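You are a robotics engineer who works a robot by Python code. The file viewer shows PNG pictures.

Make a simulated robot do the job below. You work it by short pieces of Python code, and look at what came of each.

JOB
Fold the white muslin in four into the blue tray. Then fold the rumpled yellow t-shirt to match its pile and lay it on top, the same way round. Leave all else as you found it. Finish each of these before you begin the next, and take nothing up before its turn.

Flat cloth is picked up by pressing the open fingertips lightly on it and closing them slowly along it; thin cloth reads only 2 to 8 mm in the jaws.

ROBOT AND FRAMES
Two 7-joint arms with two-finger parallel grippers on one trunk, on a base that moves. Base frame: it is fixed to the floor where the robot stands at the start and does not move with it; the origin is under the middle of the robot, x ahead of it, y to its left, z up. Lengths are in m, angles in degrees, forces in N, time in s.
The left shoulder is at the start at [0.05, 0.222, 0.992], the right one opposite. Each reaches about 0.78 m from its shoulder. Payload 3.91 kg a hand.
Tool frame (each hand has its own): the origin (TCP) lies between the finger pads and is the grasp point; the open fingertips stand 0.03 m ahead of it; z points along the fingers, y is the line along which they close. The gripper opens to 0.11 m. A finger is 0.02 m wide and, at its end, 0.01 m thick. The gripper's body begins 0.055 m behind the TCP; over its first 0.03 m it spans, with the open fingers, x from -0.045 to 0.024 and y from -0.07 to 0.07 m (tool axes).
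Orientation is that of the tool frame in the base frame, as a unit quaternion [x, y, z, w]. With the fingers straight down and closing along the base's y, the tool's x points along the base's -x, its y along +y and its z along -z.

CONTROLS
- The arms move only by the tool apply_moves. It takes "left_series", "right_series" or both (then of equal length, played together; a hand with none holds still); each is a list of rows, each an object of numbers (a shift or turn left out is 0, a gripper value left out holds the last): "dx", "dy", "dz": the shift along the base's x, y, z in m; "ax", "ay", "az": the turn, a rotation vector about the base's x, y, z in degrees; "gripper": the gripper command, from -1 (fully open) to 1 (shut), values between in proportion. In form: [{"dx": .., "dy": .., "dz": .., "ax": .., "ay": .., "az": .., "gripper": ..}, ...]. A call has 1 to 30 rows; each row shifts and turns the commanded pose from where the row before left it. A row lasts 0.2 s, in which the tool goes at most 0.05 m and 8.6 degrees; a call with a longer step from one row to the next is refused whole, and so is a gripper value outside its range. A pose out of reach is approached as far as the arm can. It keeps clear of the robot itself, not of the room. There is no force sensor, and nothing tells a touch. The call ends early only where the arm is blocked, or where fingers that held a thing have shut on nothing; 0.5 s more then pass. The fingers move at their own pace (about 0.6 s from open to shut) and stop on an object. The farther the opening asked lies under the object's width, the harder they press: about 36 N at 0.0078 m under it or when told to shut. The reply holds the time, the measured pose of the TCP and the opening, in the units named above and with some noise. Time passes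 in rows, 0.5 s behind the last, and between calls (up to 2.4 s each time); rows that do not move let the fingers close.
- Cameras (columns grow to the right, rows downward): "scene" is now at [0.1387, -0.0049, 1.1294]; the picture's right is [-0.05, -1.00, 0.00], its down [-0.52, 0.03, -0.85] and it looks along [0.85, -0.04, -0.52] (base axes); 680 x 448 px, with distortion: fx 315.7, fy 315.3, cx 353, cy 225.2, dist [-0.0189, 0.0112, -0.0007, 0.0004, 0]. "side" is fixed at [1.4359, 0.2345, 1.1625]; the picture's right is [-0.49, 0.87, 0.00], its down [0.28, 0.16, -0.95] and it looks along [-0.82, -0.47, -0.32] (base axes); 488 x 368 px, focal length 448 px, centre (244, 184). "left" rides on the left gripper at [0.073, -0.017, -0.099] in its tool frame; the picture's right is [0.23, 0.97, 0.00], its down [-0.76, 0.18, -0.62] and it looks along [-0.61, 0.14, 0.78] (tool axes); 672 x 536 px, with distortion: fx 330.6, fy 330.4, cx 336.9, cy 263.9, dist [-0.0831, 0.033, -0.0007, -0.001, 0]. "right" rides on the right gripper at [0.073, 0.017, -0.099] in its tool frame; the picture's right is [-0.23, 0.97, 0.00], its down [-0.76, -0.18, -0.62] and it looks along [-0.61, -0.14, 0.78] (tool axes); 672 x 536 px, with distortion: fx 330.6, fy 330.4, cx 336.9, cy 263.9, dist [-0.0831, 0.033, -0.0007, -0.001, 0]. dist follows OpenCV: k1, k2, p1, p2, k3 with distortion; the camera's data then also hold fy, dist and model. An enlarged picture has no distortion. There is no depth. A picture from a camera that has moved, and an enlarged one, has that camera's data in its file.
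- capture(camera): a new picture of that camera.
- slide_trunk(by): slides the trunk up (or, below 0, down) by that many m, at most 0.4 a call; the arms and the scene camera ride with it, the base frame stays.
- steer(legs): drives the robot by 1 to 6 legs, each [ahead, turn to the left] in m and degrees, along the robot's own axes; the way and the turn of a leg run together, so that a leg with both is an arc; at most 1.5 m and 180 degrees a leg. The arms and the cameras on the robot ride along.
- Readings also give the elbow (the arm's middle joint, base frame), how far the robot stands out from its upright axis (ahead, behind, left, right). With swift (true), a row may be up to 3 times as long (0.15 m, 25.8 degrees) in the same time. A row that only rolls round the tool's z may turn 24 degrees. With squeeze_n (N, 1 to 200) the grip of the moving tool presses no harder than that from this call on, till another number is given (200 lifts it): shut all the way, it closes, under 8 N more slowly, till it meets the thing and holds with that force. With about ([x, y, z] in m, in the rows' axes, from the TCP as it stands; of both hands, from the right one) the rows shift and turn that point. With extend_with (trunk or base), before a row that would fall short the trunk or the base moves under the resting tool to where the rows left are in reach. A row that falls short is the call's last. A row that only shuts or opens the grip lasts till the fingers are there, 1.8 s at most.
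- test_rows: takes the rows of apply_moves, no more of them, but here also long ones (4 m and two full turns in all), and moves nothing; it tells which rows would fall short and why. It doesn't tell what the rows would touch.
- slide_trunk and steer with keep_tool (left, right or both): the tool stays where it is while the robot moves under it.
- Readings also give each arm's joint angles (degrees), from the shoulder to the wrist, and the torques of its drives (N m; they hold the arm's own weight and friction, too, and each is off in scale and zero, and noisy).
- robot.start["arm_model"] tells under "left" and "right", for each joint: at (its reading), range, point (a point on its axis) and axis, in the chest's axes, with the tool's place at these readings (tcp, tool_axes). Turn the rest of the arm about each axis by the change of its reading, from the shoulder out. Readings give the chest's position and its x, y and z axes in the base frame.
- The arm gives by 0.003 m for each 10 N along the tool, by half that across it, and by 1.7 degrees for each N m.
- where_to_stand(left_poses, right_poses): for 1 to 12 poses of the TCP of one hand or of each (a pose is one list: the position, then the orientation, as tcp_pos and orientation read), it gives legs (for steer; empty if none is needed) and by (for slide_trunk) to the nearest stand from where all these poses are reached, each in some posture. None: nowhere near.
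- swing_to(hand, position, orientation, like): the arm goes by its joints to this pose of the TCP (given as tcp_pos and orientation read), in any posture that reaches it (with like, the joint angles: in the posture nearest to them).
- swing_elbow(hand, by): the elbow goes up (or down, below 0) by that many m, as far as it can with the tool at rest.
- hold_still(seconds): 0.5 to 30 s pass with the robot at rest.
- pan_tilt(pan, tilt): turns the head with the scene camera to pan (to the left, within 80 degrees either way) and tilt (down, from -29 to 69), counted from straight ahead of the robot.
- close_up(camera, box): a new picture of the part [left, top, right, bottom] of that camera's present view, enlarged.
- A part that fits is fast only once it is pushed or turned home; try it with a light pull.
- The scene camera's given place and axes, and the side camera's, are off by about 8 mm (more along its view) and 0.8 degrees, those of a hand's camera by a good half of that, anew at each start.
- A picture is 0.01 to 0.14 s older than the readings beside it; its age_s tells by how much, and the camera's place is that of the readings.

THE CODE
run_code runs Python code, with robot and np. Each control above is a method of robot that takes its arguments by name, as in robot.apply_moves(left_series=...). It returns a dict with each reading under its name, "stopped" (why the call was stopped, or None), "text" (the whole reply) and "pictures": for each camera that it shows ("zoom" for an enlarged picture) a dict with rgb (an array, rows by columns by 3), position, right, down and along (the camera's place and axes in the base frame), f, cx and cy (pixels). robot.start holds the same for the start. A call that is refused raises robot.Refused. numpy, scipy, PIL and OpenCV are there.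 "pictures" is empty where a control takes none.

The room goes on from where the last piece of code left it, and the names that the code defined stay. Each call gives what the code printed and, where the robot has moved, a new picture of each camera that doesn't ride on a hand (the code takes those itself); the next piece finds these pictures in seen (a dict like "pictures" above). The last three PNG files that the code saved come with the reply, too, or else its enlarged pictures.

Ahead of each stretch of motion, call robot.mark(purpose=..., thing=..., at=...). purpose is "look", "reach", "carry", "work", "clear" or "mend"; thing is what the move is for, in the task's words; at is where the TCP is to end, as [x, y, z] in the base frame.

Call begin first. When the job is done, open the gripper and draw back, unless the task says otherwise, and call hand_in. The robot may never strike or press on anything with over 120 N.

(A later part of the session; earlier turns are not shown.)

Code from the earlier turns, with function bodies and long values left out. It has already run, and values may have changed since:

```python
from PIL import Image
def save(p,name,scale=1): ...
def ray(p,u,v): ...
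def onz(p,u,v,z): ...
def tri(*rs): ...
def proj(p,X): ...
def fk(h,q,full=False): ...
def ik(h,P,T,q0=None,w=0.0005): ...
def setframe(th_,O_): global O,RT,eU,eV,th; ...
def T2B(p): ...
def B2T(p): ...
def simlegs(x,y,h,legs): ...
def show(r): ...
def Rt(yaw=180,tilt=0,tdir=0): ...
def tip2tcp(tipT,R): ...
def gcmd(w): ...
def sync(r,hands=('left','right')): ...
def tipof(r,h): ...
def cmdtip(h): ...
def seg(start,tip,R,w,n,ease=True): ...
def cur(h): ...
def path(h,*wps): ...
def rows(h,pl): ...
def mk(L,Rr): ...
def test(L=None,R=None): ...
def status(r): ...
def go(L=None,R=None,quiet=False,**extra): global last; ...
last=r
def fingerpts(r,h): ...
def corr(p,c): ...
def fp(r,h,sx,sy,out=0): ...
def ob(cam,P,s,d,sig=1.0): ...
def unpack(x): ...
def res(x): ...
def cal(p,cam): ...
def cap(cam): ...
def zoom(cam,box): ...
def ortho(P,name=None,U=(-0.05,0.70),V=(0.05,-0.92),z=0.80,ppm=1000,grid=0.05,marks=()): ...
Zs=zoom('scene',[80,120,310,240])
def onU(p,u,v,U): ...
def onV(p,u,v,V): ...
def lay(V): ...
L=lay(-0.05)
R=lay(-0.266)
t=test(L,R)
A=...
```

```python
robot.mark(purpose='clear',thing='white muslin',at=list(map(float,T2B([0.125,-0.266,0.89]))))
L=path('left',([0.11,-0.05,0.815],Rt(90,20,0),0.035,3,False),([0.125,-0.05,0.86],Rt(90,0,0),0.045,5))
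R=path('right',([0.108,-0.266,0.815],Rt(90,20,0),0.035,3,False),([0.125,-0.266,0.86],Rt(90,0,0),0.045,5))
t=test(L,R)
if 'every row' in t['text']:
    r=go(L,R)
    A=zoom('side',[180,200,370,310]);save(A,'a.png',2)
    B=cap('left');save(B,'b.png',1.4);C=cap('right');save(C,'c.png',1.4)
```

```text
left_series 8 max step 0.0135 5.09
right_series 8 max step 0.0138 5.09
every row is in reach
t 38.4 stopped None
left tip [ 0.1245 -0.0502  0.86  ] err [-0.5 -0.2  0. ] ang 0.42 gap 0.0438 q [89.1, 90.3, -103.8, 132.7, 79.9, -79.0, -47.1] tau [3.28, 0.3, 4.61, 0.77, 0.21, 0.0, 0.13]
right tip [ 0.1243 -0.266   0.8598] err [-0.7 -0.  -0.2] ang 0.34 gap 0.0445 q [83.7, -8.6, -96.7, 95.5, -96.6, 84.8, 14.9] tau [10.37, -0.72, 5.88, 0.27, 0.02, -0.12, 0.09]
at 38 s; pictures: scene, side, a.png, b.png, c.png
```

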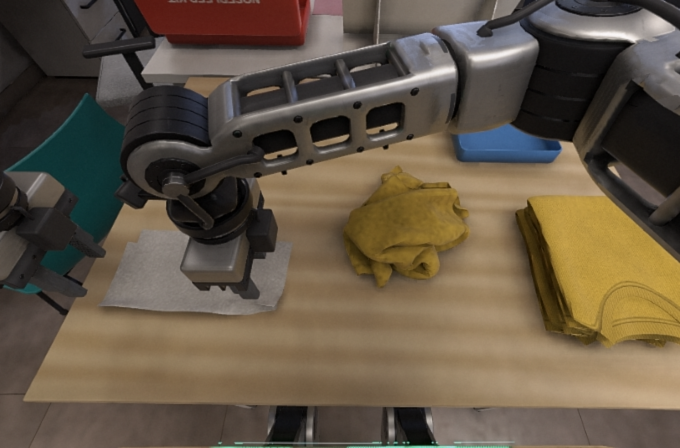

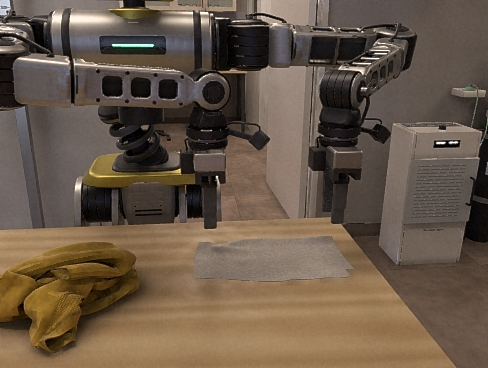

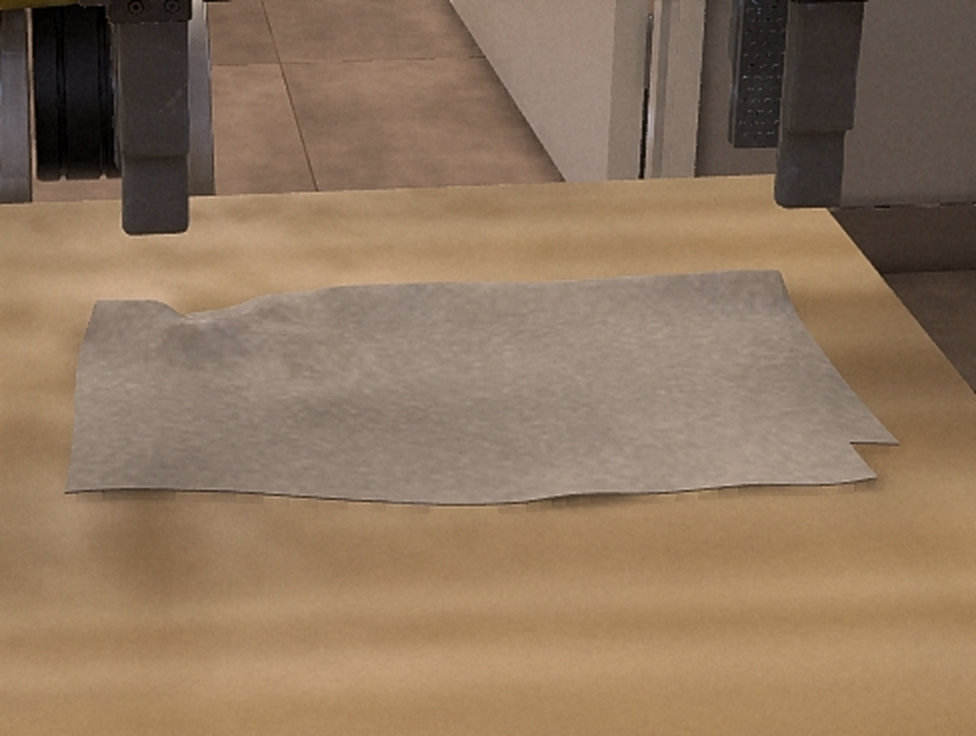

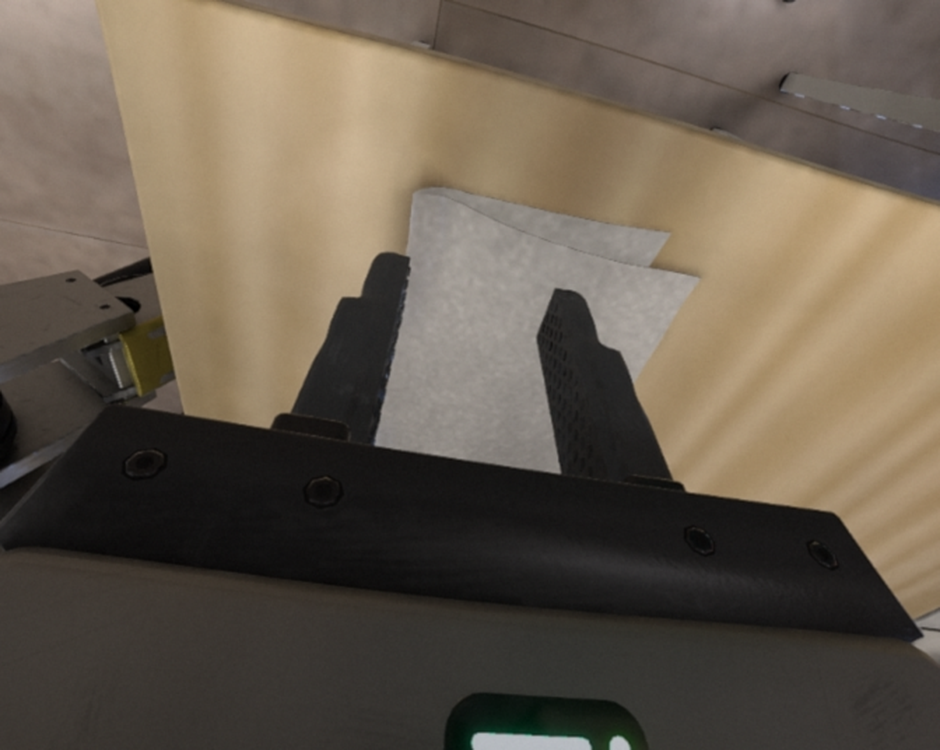

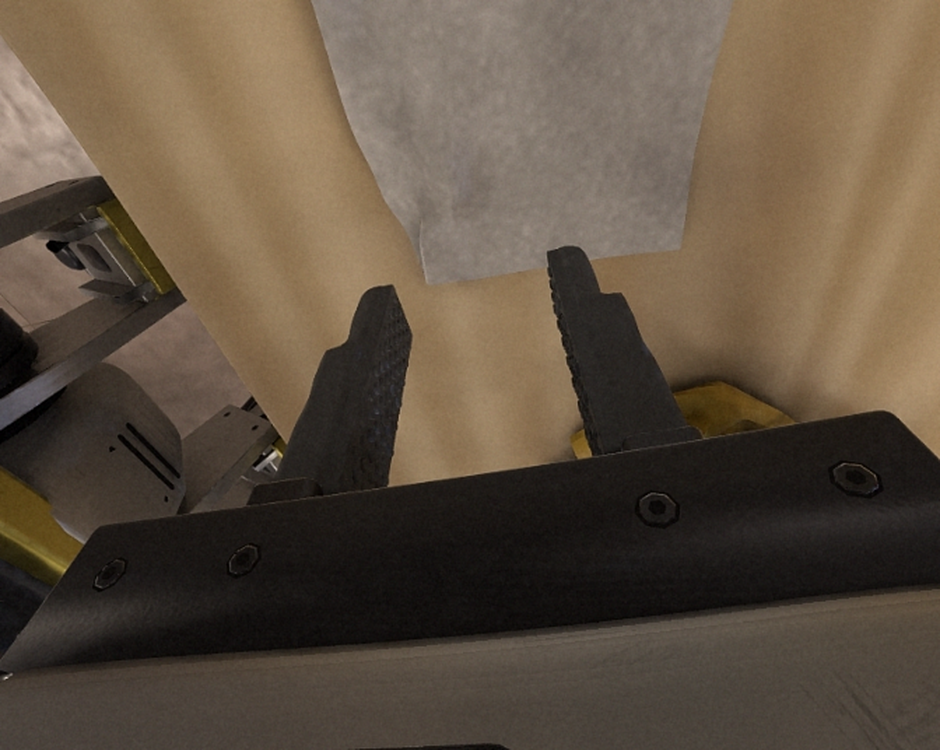

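```python
Zs=zoom('scene',[90,210,310,330])
kw=dict(U=(0.07,0.27),V=(0.0,-0.32),ppm=2000,z=0.802)
i1=ortho(Zs,None,**kw);i2=ortho(A,None,**kw);i3=ortho(B,None,**kw);i4=ortho(C,None,**kw)
Image.fromarray(np.vstack([np.hstack([i1,i2]),np.hstack([i3,i4])])).save('a.png')
save(zoom('scene',[215,270,305,330]),'b.png',1.3)
save(zoom('right',[230,80,400,220]),'c.png',1.3)
```

```text
at 38 s; pictures: a.png, b.png, c.png
```

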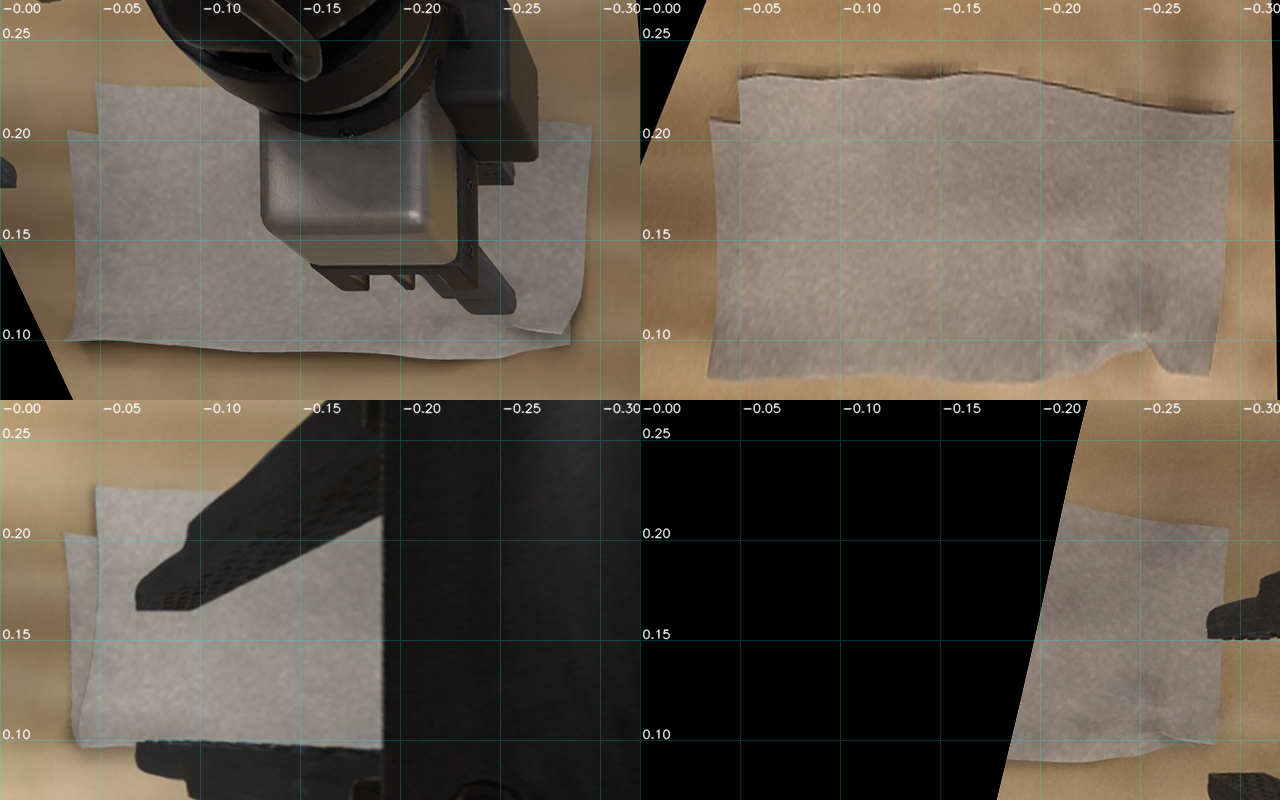

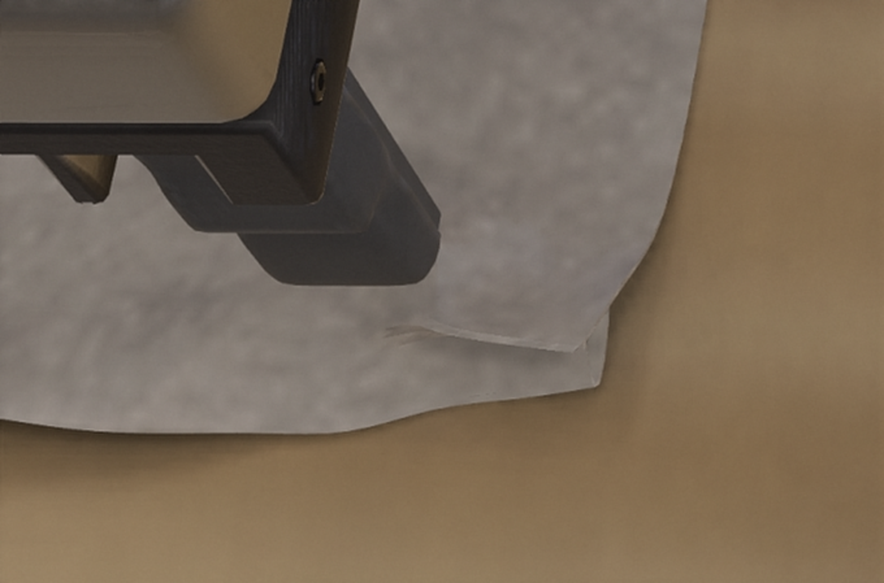

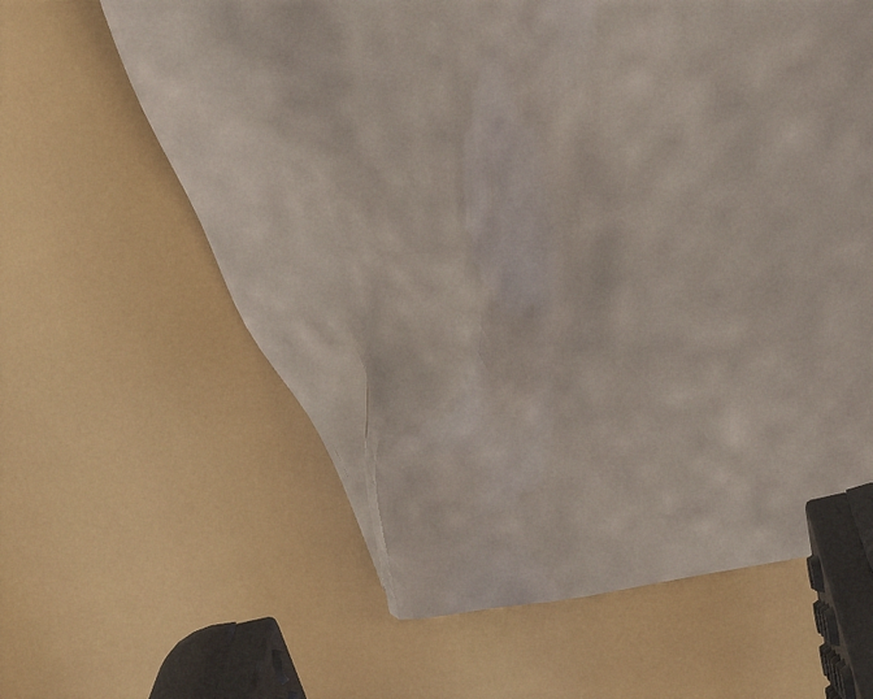

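```python
robot.mark(purpose='work',thing='white muslin',at=list(map(float,T2B([0.147,-0.092,0.832]))))
L=path('left',([0.165,-0.10,0.812],Rt(90),0.06,5),([0.165,-0.10,0.802],None,None,3))
R=path('right',([0.13,-0.30,0.90],Rt(130),0.05,8))
t=test(L,R)
if 'every row' in t['text']:
    r=go(L,R)
    A=zoom('side',[180,200,370,310]);save(A,'a.png',2)
```

```text
left_series 8 max step 0.0204 0.0
right_series 8 max step 0.0083 6.33
every row is in reach
t 40.7 stopped None
left tip [ 0.165  -0.1005  0.8019] err [-0.  -0.5 -0.1] ang 0.31 gap 0.0598 q [81.5, 72.5, -106.8, 124.3, 73.1, -70.9, -35.4] tau [4.84, 1.31, 3.95, 1.38, 0.12, 0.05, 0.11]
right tip [ 0.1301 -0.2997  0.9002] err [0.1 0.3 0.2] ang 0.18 gap 0.0506 q [88.9, -1.9, -93.2, 103.2, -91.8, 87.2, -24.4] tau [11.15, -0.86, 5.84, -0.19, -0.01, -0.01, 0.16]
at 41 s; pictures: scene, side, a.png
```

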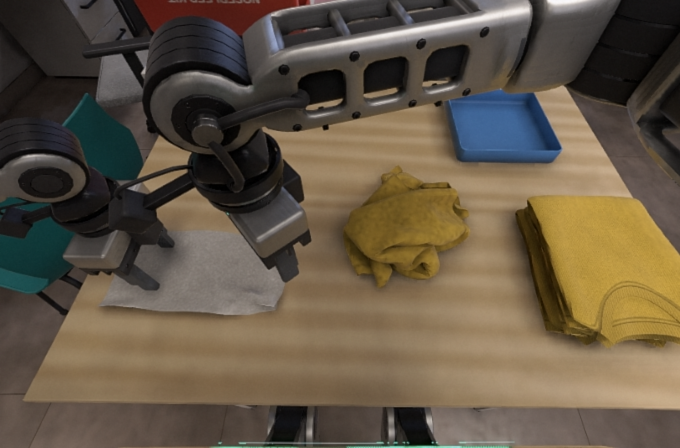

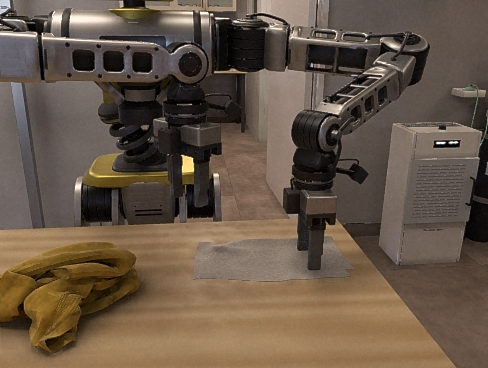

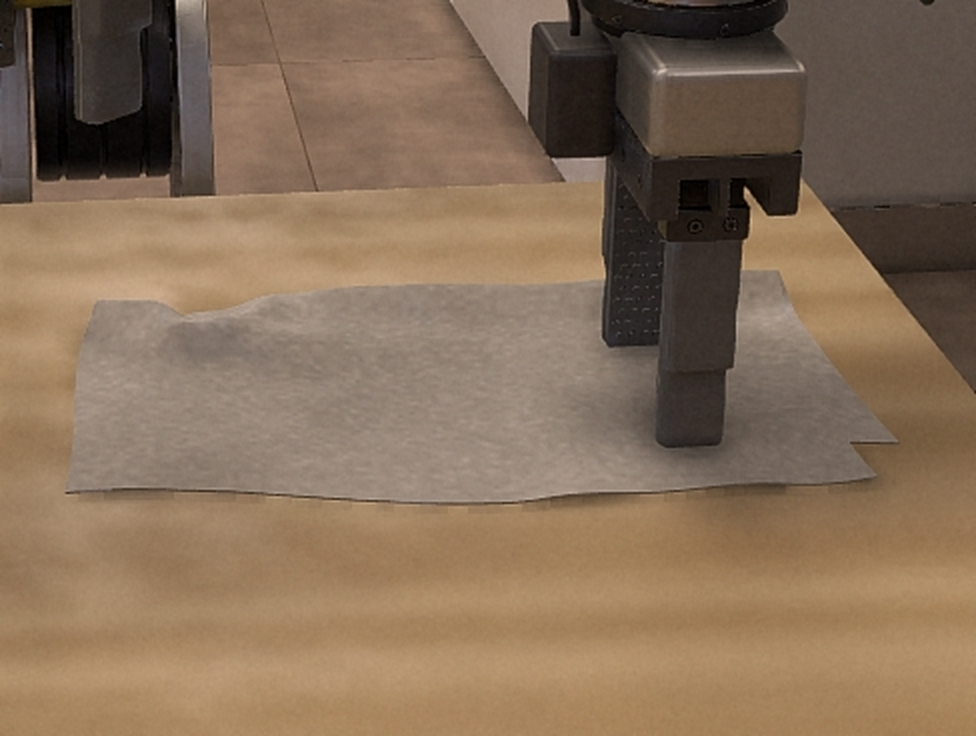

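```python
L=path('left',([0.165,-0.10,0.801],None,None,1),([0.153,-0.0947,0.801],Rt(94),None,5))
r=go(L,None)
A=zoom('side',[180,200,370,310]);B=cap('left');Zs=zoom('scene',[90,210,310,330])
kw=dict(U=(0.05,0.25),V=(0.0,-0.32),ppm=2000,z=0.802)
Image.fromarray(np.vstack([np.hstack([ortho(Zs,None,**kw),ortho(A,None,**kw)]),np.hstack([ortho(B,None,**kw),ortho(cap('right'),None,**kw)])])).save('a.png')
```

```text
t 42.1 stopped None
left tip [ 0.1524 -0.0946  0.8016] err [-0.6  0.1  0.6] ang 0.42 gap 0.0598 q [80.7, 75.3, -106.9, 126.6, 71.8, -70.7, -31.8] tau [3.58, 1.87, 3.33, 1.59, 0.26, -0.2, 0.15]
right tip [ 0.1299 -0.2997  0.9001] err [-0.1  0.3  0.1] ang 0.17 gap 0.0506 q [88.9, -1.9, -93.2, 103.2, -91.8, 87.2, -24.3] tau [11.01, -0.18, 5.81, 0.03, -0.04, -0.06, 0.09]
at 42 s; pictures: scene, side, a.png
```

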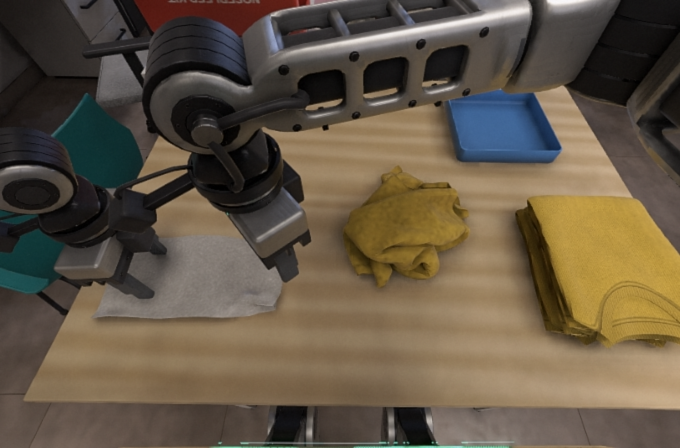

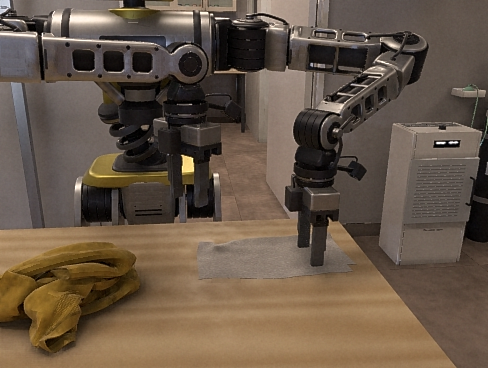

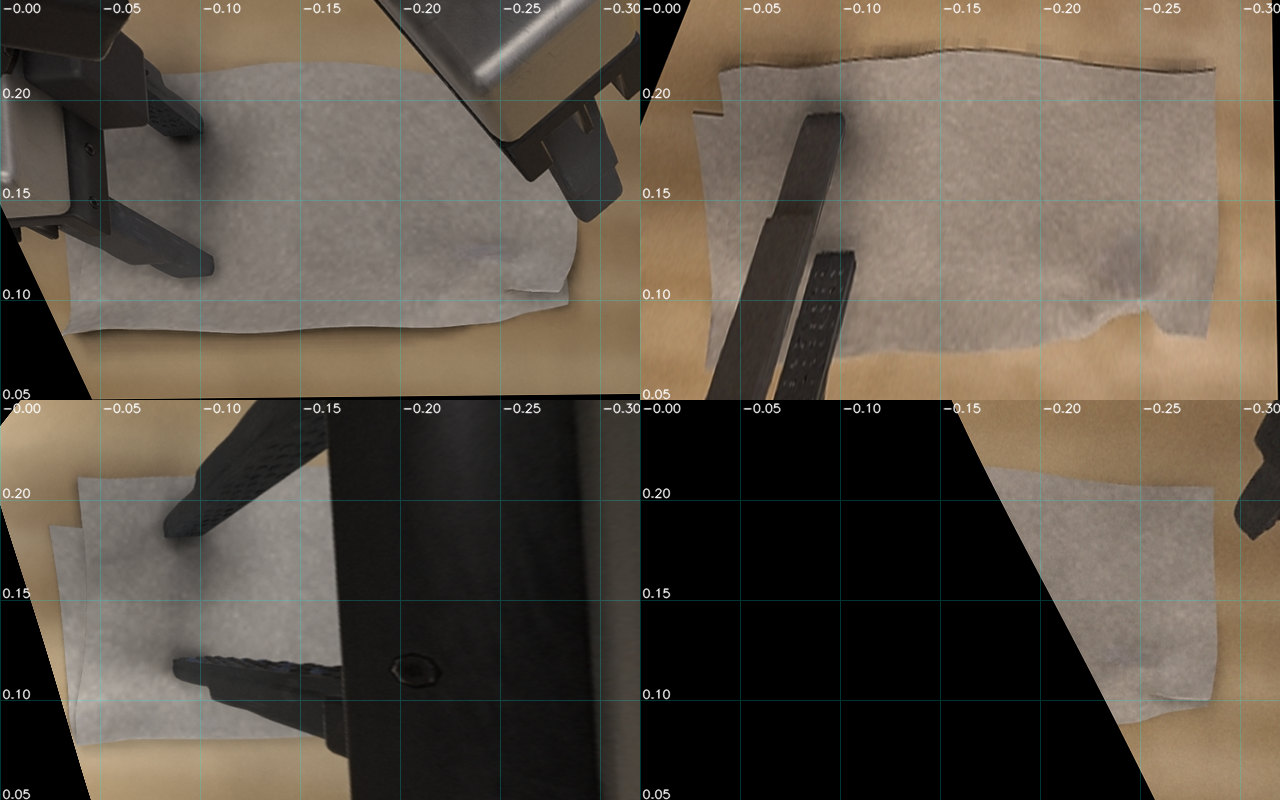

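```python
Zq=zoom('scene',[80,120,310,240])
print('near(bottom) layer');
for uv in [(233,462),(400,460),(560,463),(680,462),(760,460),(850,480),(958,500)]: print(onU(Zq,uv[0]/1.6,uv[1]/1.6,0.26))
print('far(top) layer')
for uv in [(330,495),(420,498),(500,507),(570,502),(640,508),(720,502),(800,497),(900,497),(1002,490)]: print(onU(Zq,uv[0]/1.6,uv[1]/1.6,0.263))
save(zoom('side',[190,250,280,295]),'a.png',2)
save(zoom('side',[270,250,360,295]),'b.png',2)
```

```text
near(bottom) layer
[ 0.26   -0.0324  0.8339]
[ 0.26   -0.09    0.8362]
[ 0.26   -0.1438  0.8356]
[ 0.26   -0.1849  0.837 ]
[ 0.26   -0.2124  0.8386]
[ 0.26   -0.2402  0.828 ]
[ 0.26   -0.2753  0.8172]
far(top) layer
[ 0.263  -0.0522  0.8115]
[ 0.263  -0.0834  0.8103]
[ 0.263  -0.1096  0.8054]
[ 0.263  -0.1359  0.809 ]
[ 0.263  -0.1596  0.8059]
[ 0.263  -0.1894  0.8101]
[ 0.263  -0.2186  0.8137]
[ 0.263  -0.254   0.8144]
[ 0.263  -0.2906  0.8193]
at 42 s; pictures: a.png, b.png
```

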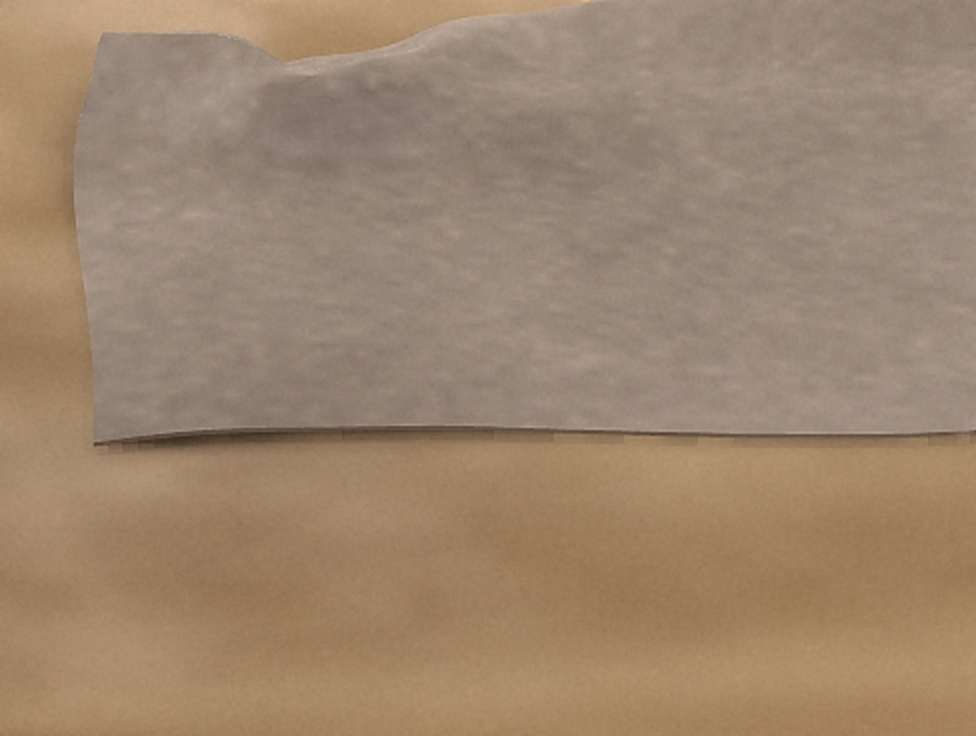

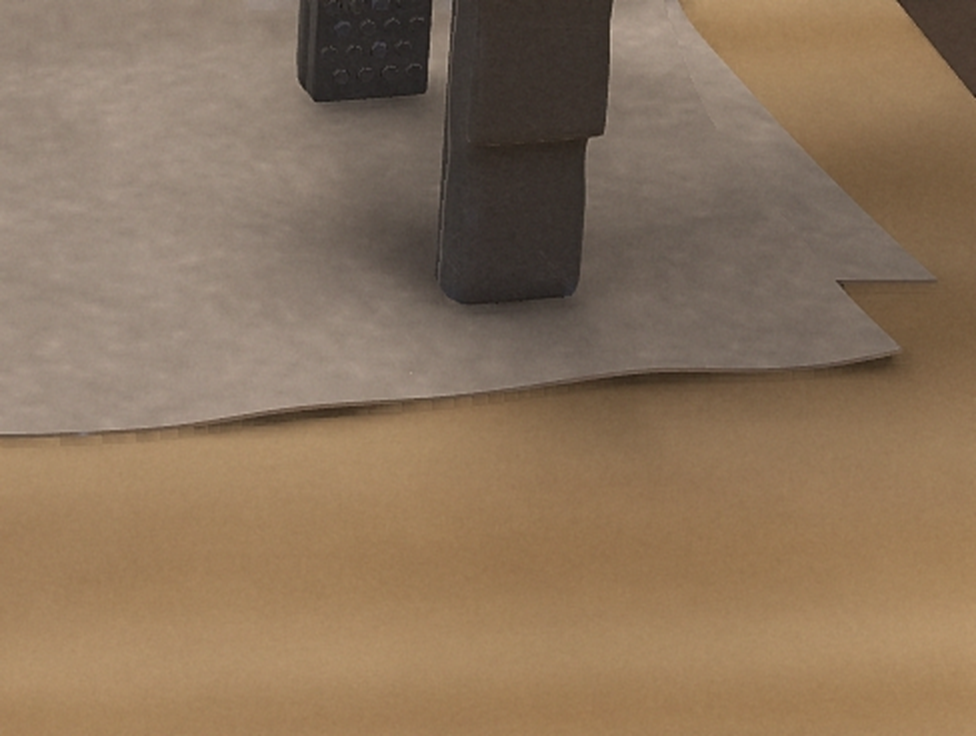

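```python
robot.mark(purpose='mend',thing='white muslin',at=list(map(float,T2B([0.207,-0.245,0.83]))))
L=path('left',([0.157,-0.092,0.825],Rt(100),0.05,2),([0.205,-0.061,0.815],Rt(180),0.028,12))
R=path('right',([0.14,-0.295,0.895],Rt(135),0.05,2),([0.206,-0.245,0.815],Rt(180),0.028,12))
t=test(L,R)
if 'every row' in t['text']:
    r=go(L,R)
    A=zoom('side',[180,200,370,310]);B=cap('left');C=cap('right')
    kw=dict(U=(0.05,0.25),V=(0.0,-0.32),ppm=2000,z=0.801,marks=[(0.205,-0.047),(0.205,-0.075),(0.206,-0.231),(0.206,-0.259)])
    Image.fromarray(np.hstack([ortho(B,None,**kw),ortho(C,None,**kw)])).save('a.png');save(A,'b.png',2)
```

```text
left_series 14 max step 0.0122 8.51
right_series 14 max step 0.0122 4.79
every row is in reach
t 45.5 stopped None
left tip [ 0.2046 -0.061   0.8151] err [-0.4 -0.   0.1] ang 0.12 gap 0.0278 q [80.6, 73.0, -100.6, 114.2, 79.2, -73.5, 42.5] tau [5.8, 1.28, 4.67, 0.95, 0.22, -0.01, -0.02]
right tip [ 0.2064 -0.2448  0.8143] err [ 0.4  0.2 -0.7] ang 0.17 gap 0.0275 q [80.8, -13.0, -101.2, 72.2, -95.9, 78.7, -92.8] tau [11.87, -1.08, 5.33, 0.71, -0.03, -0.02, 0.15]
at 46 s; pictures: scene, side, a.png, b.png
```

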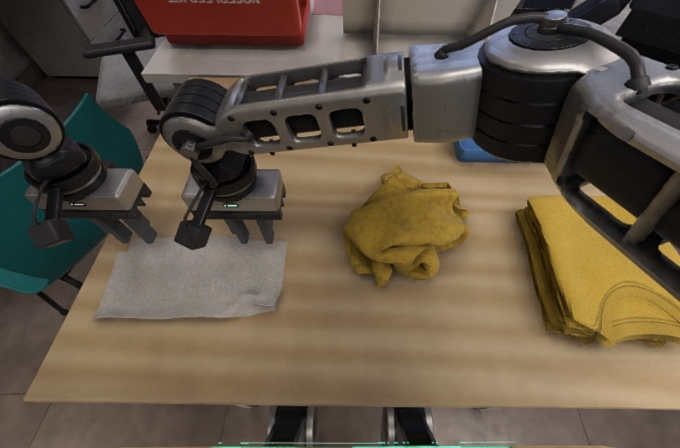

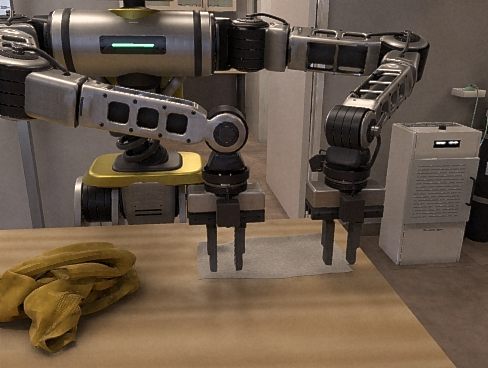

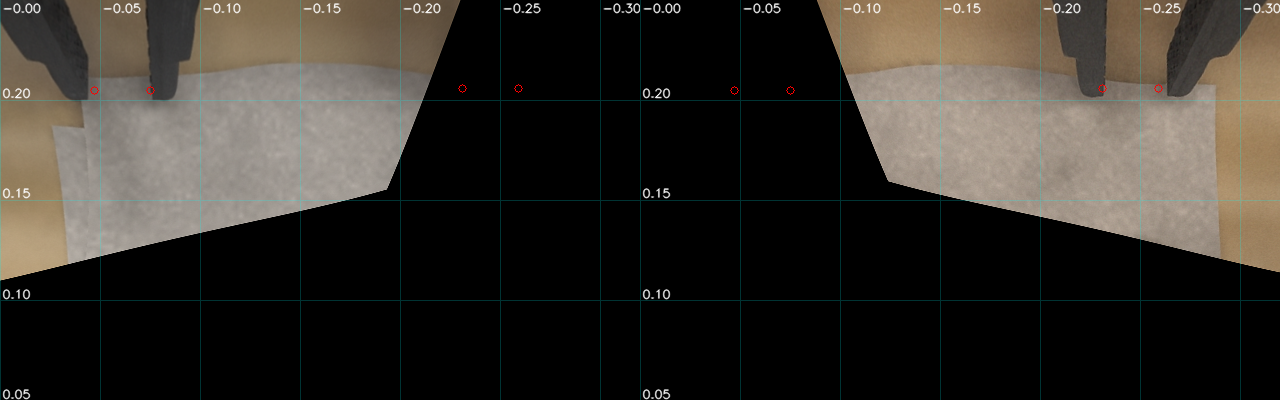

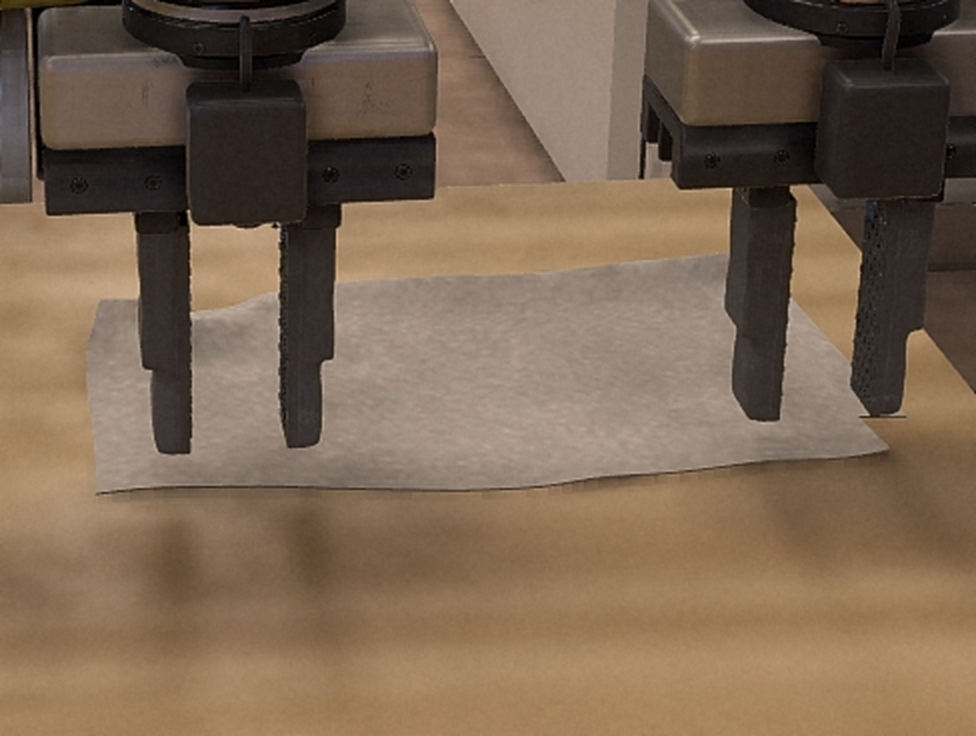

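```python
L=path('left',([0.203,-0.064,0.7992],None,None,4),([0.203,-0.064,0.7992],None,None,1),([0.203,-0.076,0.7992],None,0.0,7,False),([0.203,-0.076,0.7992],None,0.0,1))
R=path('right',([0.2055,-0.245,0.799],None,None,4),([0.2055,-0.245,0.799],None,None,1),([0.2055,-0.233,0.799],None,0.0,7,False),([0.2055,-0.233,0.799],None,0.0,1))
r=go(L,R)
A=zoom('side',[180,200,370,310]);B=zoom('left',[200,60,520,315]);C=zoom('right',[170,60,490,315])
save(A,'a.png',2);save(B,'b.png');save(C,'c.png')
```

```text
t 48.2 stopped None
left tip [ 0.2026 -0.0752  0.8012] err [-0.4  0.8  2. ] ang 0.41 gap 0.0019 q [81.0, 70.7, -104.2, 114.8, 76.9, -70.9, 46.2] tau [4.3, 0.91, 3.97, 1.33, 0.37, 0.24, 0.19]
right tip [ 0.2063 -0.2336  0.8005] err [ 0.8 -0.6  1.5] ang 0.2 gap 0.001 q [79.0, -15.9, -102.3, 67.5, -96.5, 77.7, -94.2] tau [10.0, -2.31, 4.1, 0.17, -0.02, -0.28, 0.09]
at 48 s; pictures: scene, side, a.png, b.png, c.png
```

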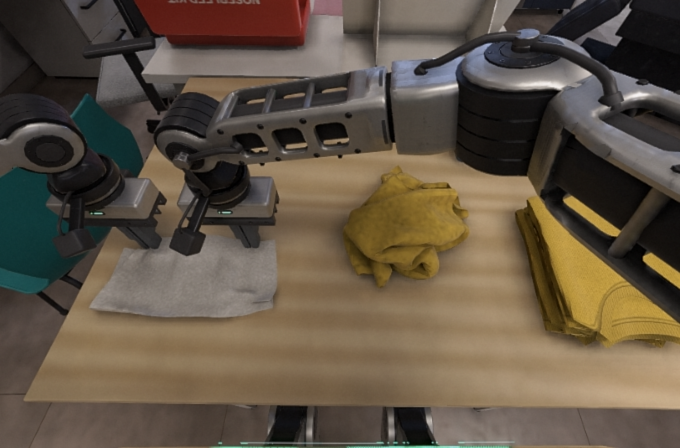

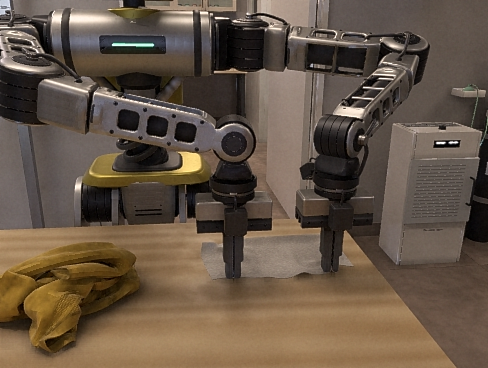

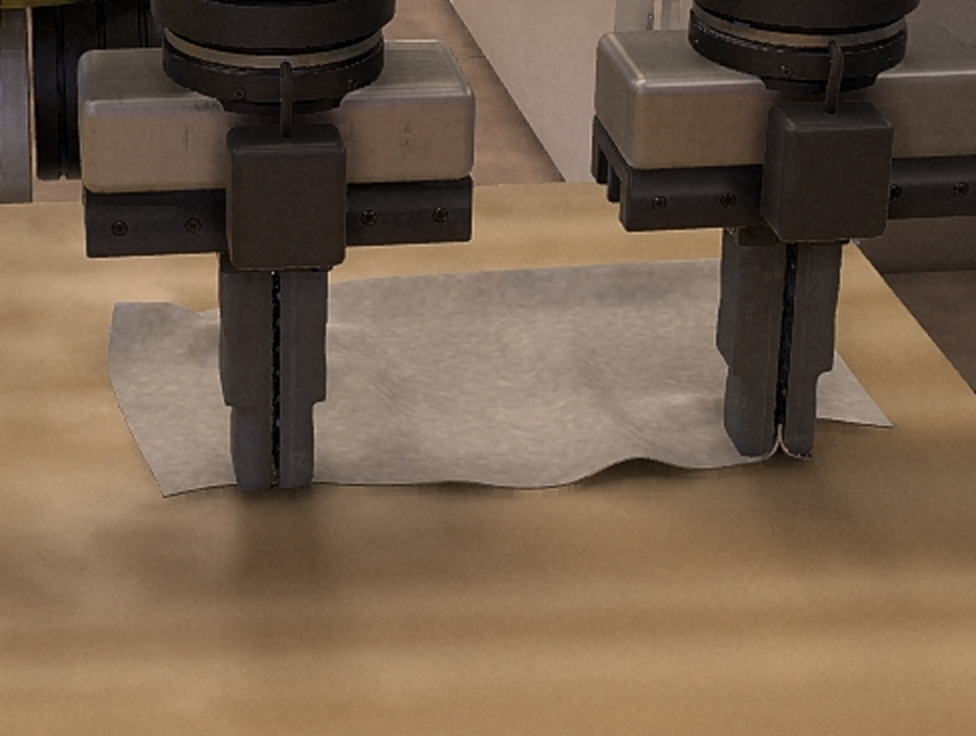

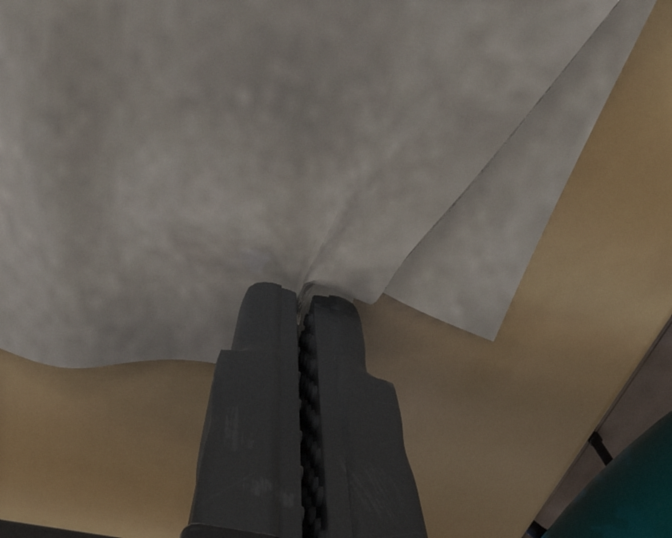

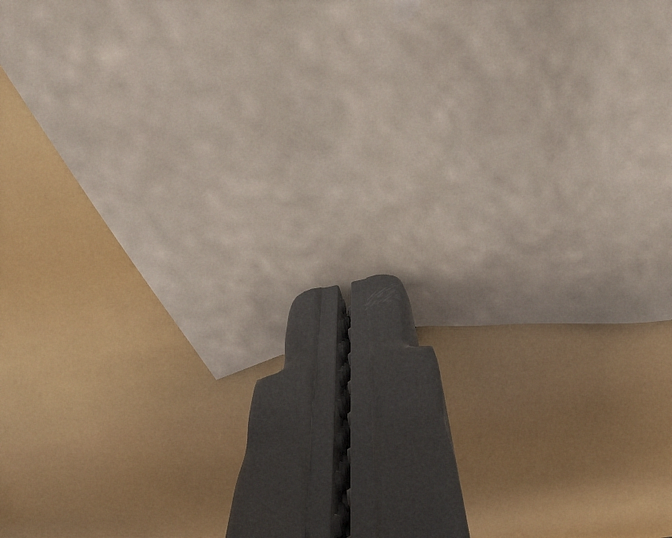

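```python
B=cap('left');C=cap('right');Zs=zoom('scene',[80,210,300,330])
kw=dict(U=(0.05,0.25),V=(0.0,-0.32),ppm=2000,z=0.801)
Image.fromarray(np.vstack([np.hstack([ortho(Zs,None,**kw),ortho(A,None,**kw)]),np.hstack([ortho(B,None,**kw),ortho(C,None,**kw)])])).save('a.png')
save(zoom('side',[200,250,280,300]),'b.png',2)
for h in ('left','right'):
    print(h,[B2T(fp(last,h,sx,sy,0.03))[2].round(4) for sx in (1,-1) for sy in (1,-1)])
```

```text
left [np.float64(0.8013), np.float64(0.801), np.float64(0.8014), np.float64(0.8011)]
right [np.float64(0.8004), np.float64(0.8006), np.float64(0.8004), np.float64(0.8006)]
at 48 s; pictures: a.png, b.png
```

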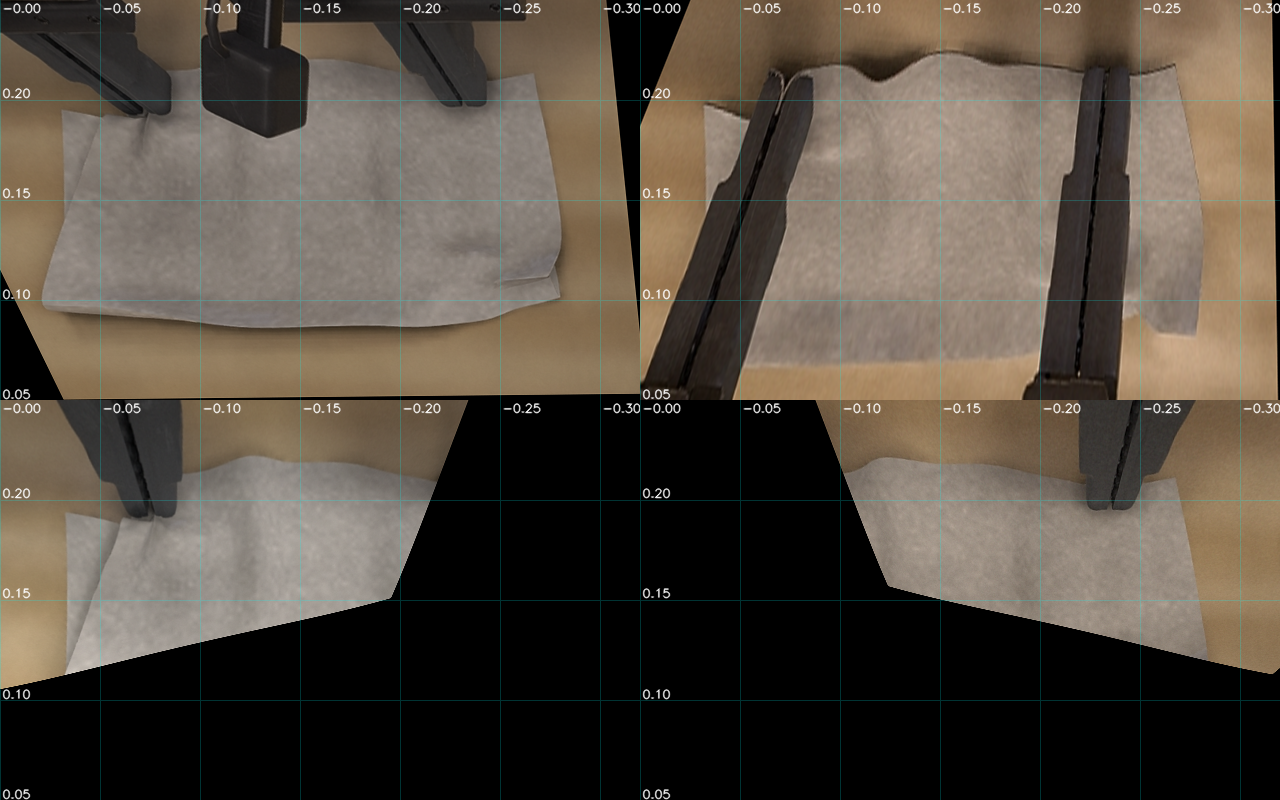

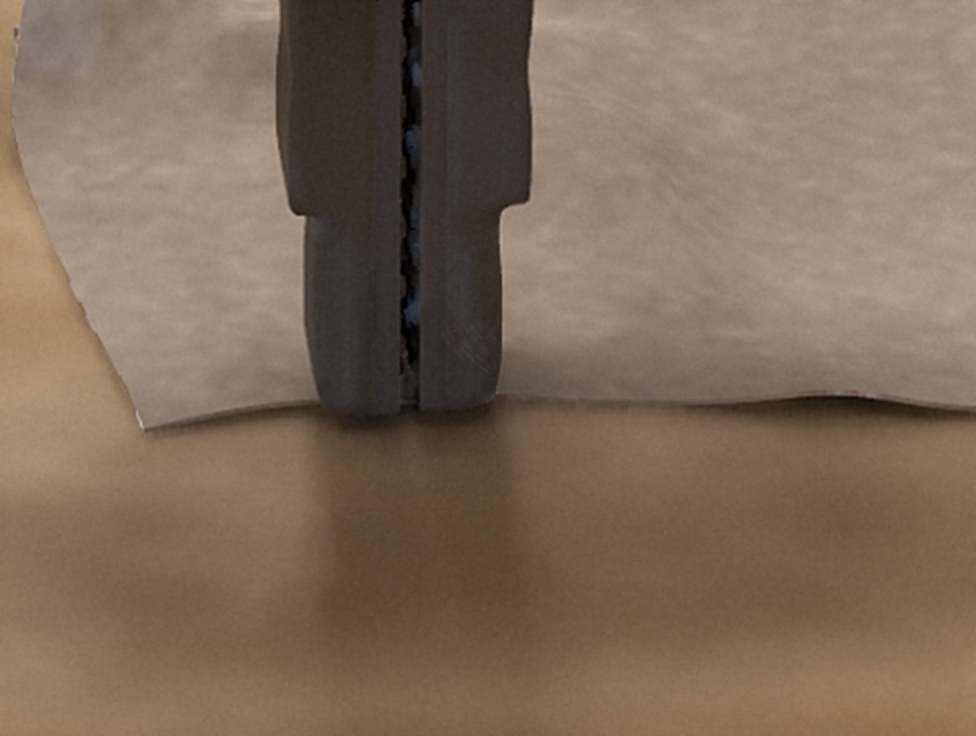

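```python
R=path('right',([0.205,-0.233,0.807],None,0.0,2),([0.2025,-0.229,0.807],None,0.038,3),([0.2025,-0.229,0.798],None,None,3),([0.2025,-0.229,0.798],None,None,1),([0.2025,-0.228,0.7982],None,0.0,9,False),([0.2025,-0.228,0.7982],None,0.0,1))
r=go(None,R)
A=zoom('side',[180,200,370,310]);C=zoom('right',[170,60,490,315])
save(A,'a.png',2);save(C,'c.png')
```

```text
t 53.5 stopped None
left tip [ 0.2025 -0.0758  0.8012] err [-0.5  0.2  2. ] ang 0.35 gap 0.0019 q [81.0, 70.7, -104.2, 114.8, 76.9, -70.8, 46.2] tau [4.35, 1.15, 3.63, 0.92, 0.26, -0.09, 0.08]
right tip [ 0.2024 -0.2267  0.8005] err [-0.1  1.3  2.3] ang 0.35 gap 0.0019 q [78.8, -17.0, -102.4, 67.0, -96.7, 77.4, -93.4] tau [9.68, -1.39, 3.13, 0.27, -0.01, 0.04, 0.12]
at 54 s; pictures: scene, side, a.png, c.png
```

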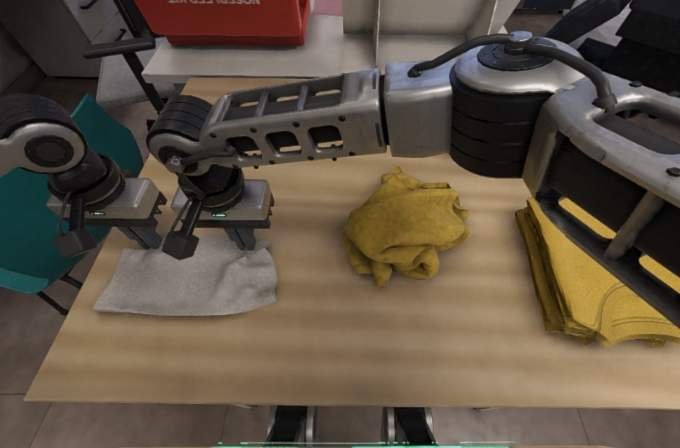

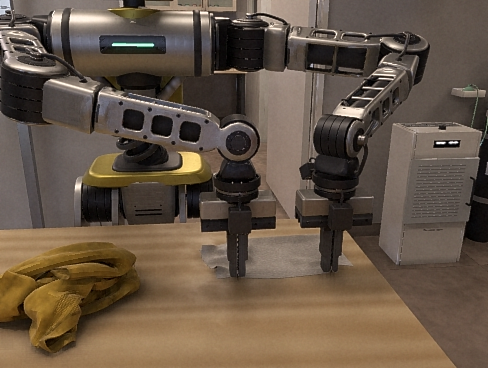

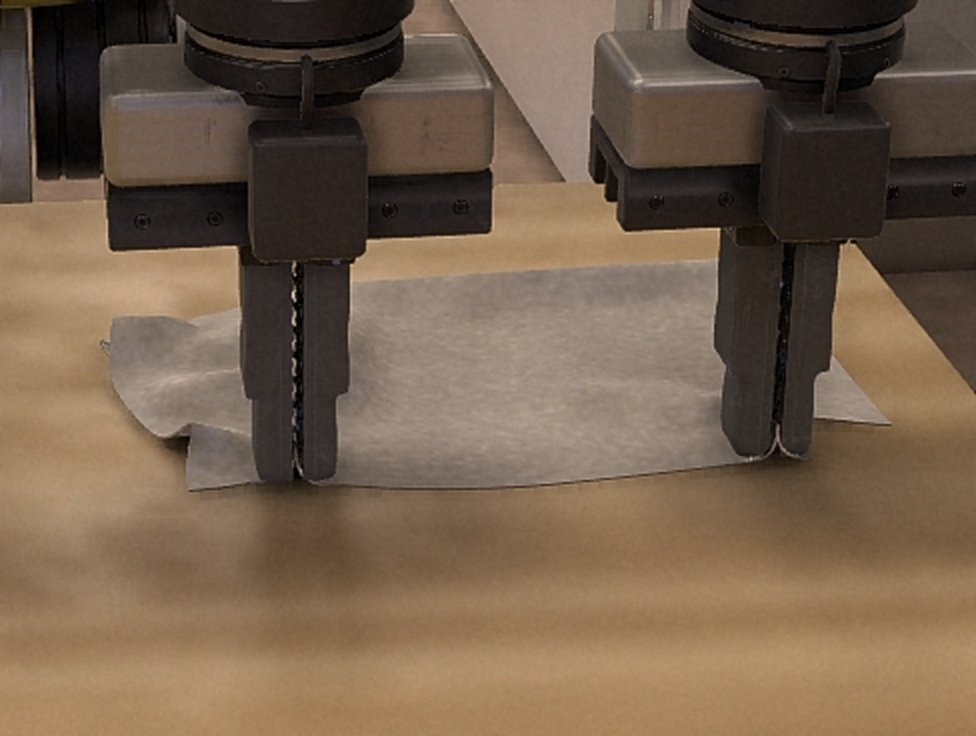

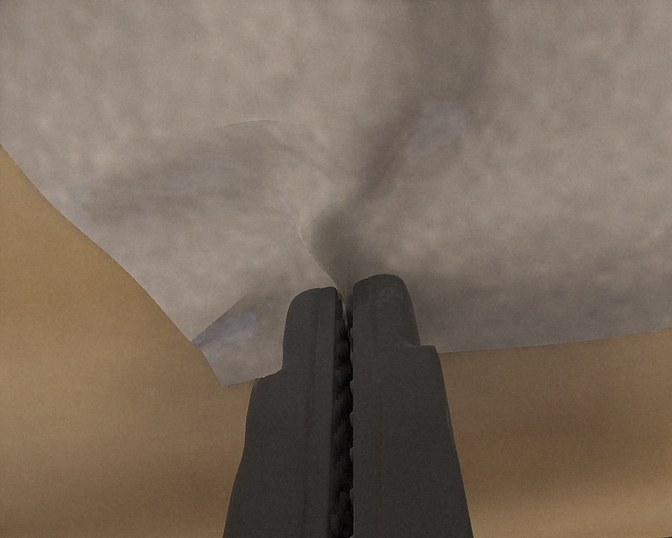

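```python
robot.mark(purpose='mend',thing='white muslin',at=list(map(float,T2B([0.095,-0.228,0.95]))))
wp=[(0.2,0.808),(0.19,0.825),(0.175,0.845),(0.158,0.864),(0.14,0.882),(0.122,0.898),(0.107,0.911),(0.098,0.919),(0.095,0.922)]
L=[(np.array([u,-0.076,z]),Rt(180),0.0) for u,z in wp]
R=[(np.array([u,-0.228,z]),Rt(180),0.0) for u,z in wp]
t=test(L,R)
if 'every row' in t['text']:
    r=go(L,R)
    A=zoom('side',[170,170,380,310]);B=cap('left');C=cap('right')
    save(A,'a.png',2);save(B,'b.png');save(C,'c.png')
```

```text
left_series 9 max step 0.0255 0.0
right_series 9 max step 0.0255 0.0
every row is in reach
t 55.8 stopped None
left tip [ 0.0942 -0.0757  0.922 ] err [-0.8  0.3  0. ] ang 0.26 gap 0.0019 q [91.7, 93.1, -91.9, 142.6, 89.7, -89.9, 49.0] tau [2.8, 0.27, 3.94, -0.67, -0.03, -0.67, 0.21]
right tip [ 0.0952 -0.2271  0.9219] err [ 0.2  0.9 -0.1] ang 0.21 gap 0.0019 q [91.3, -16.9, -91.0, 91.8, -89.1, 88.5, -70.6] tau [10.16, 0.19, 5.41, -0.21, 0.21, 0.5, 0.09]
at 56 s; pictures: scene, side, a.png, b.png, c.png
```

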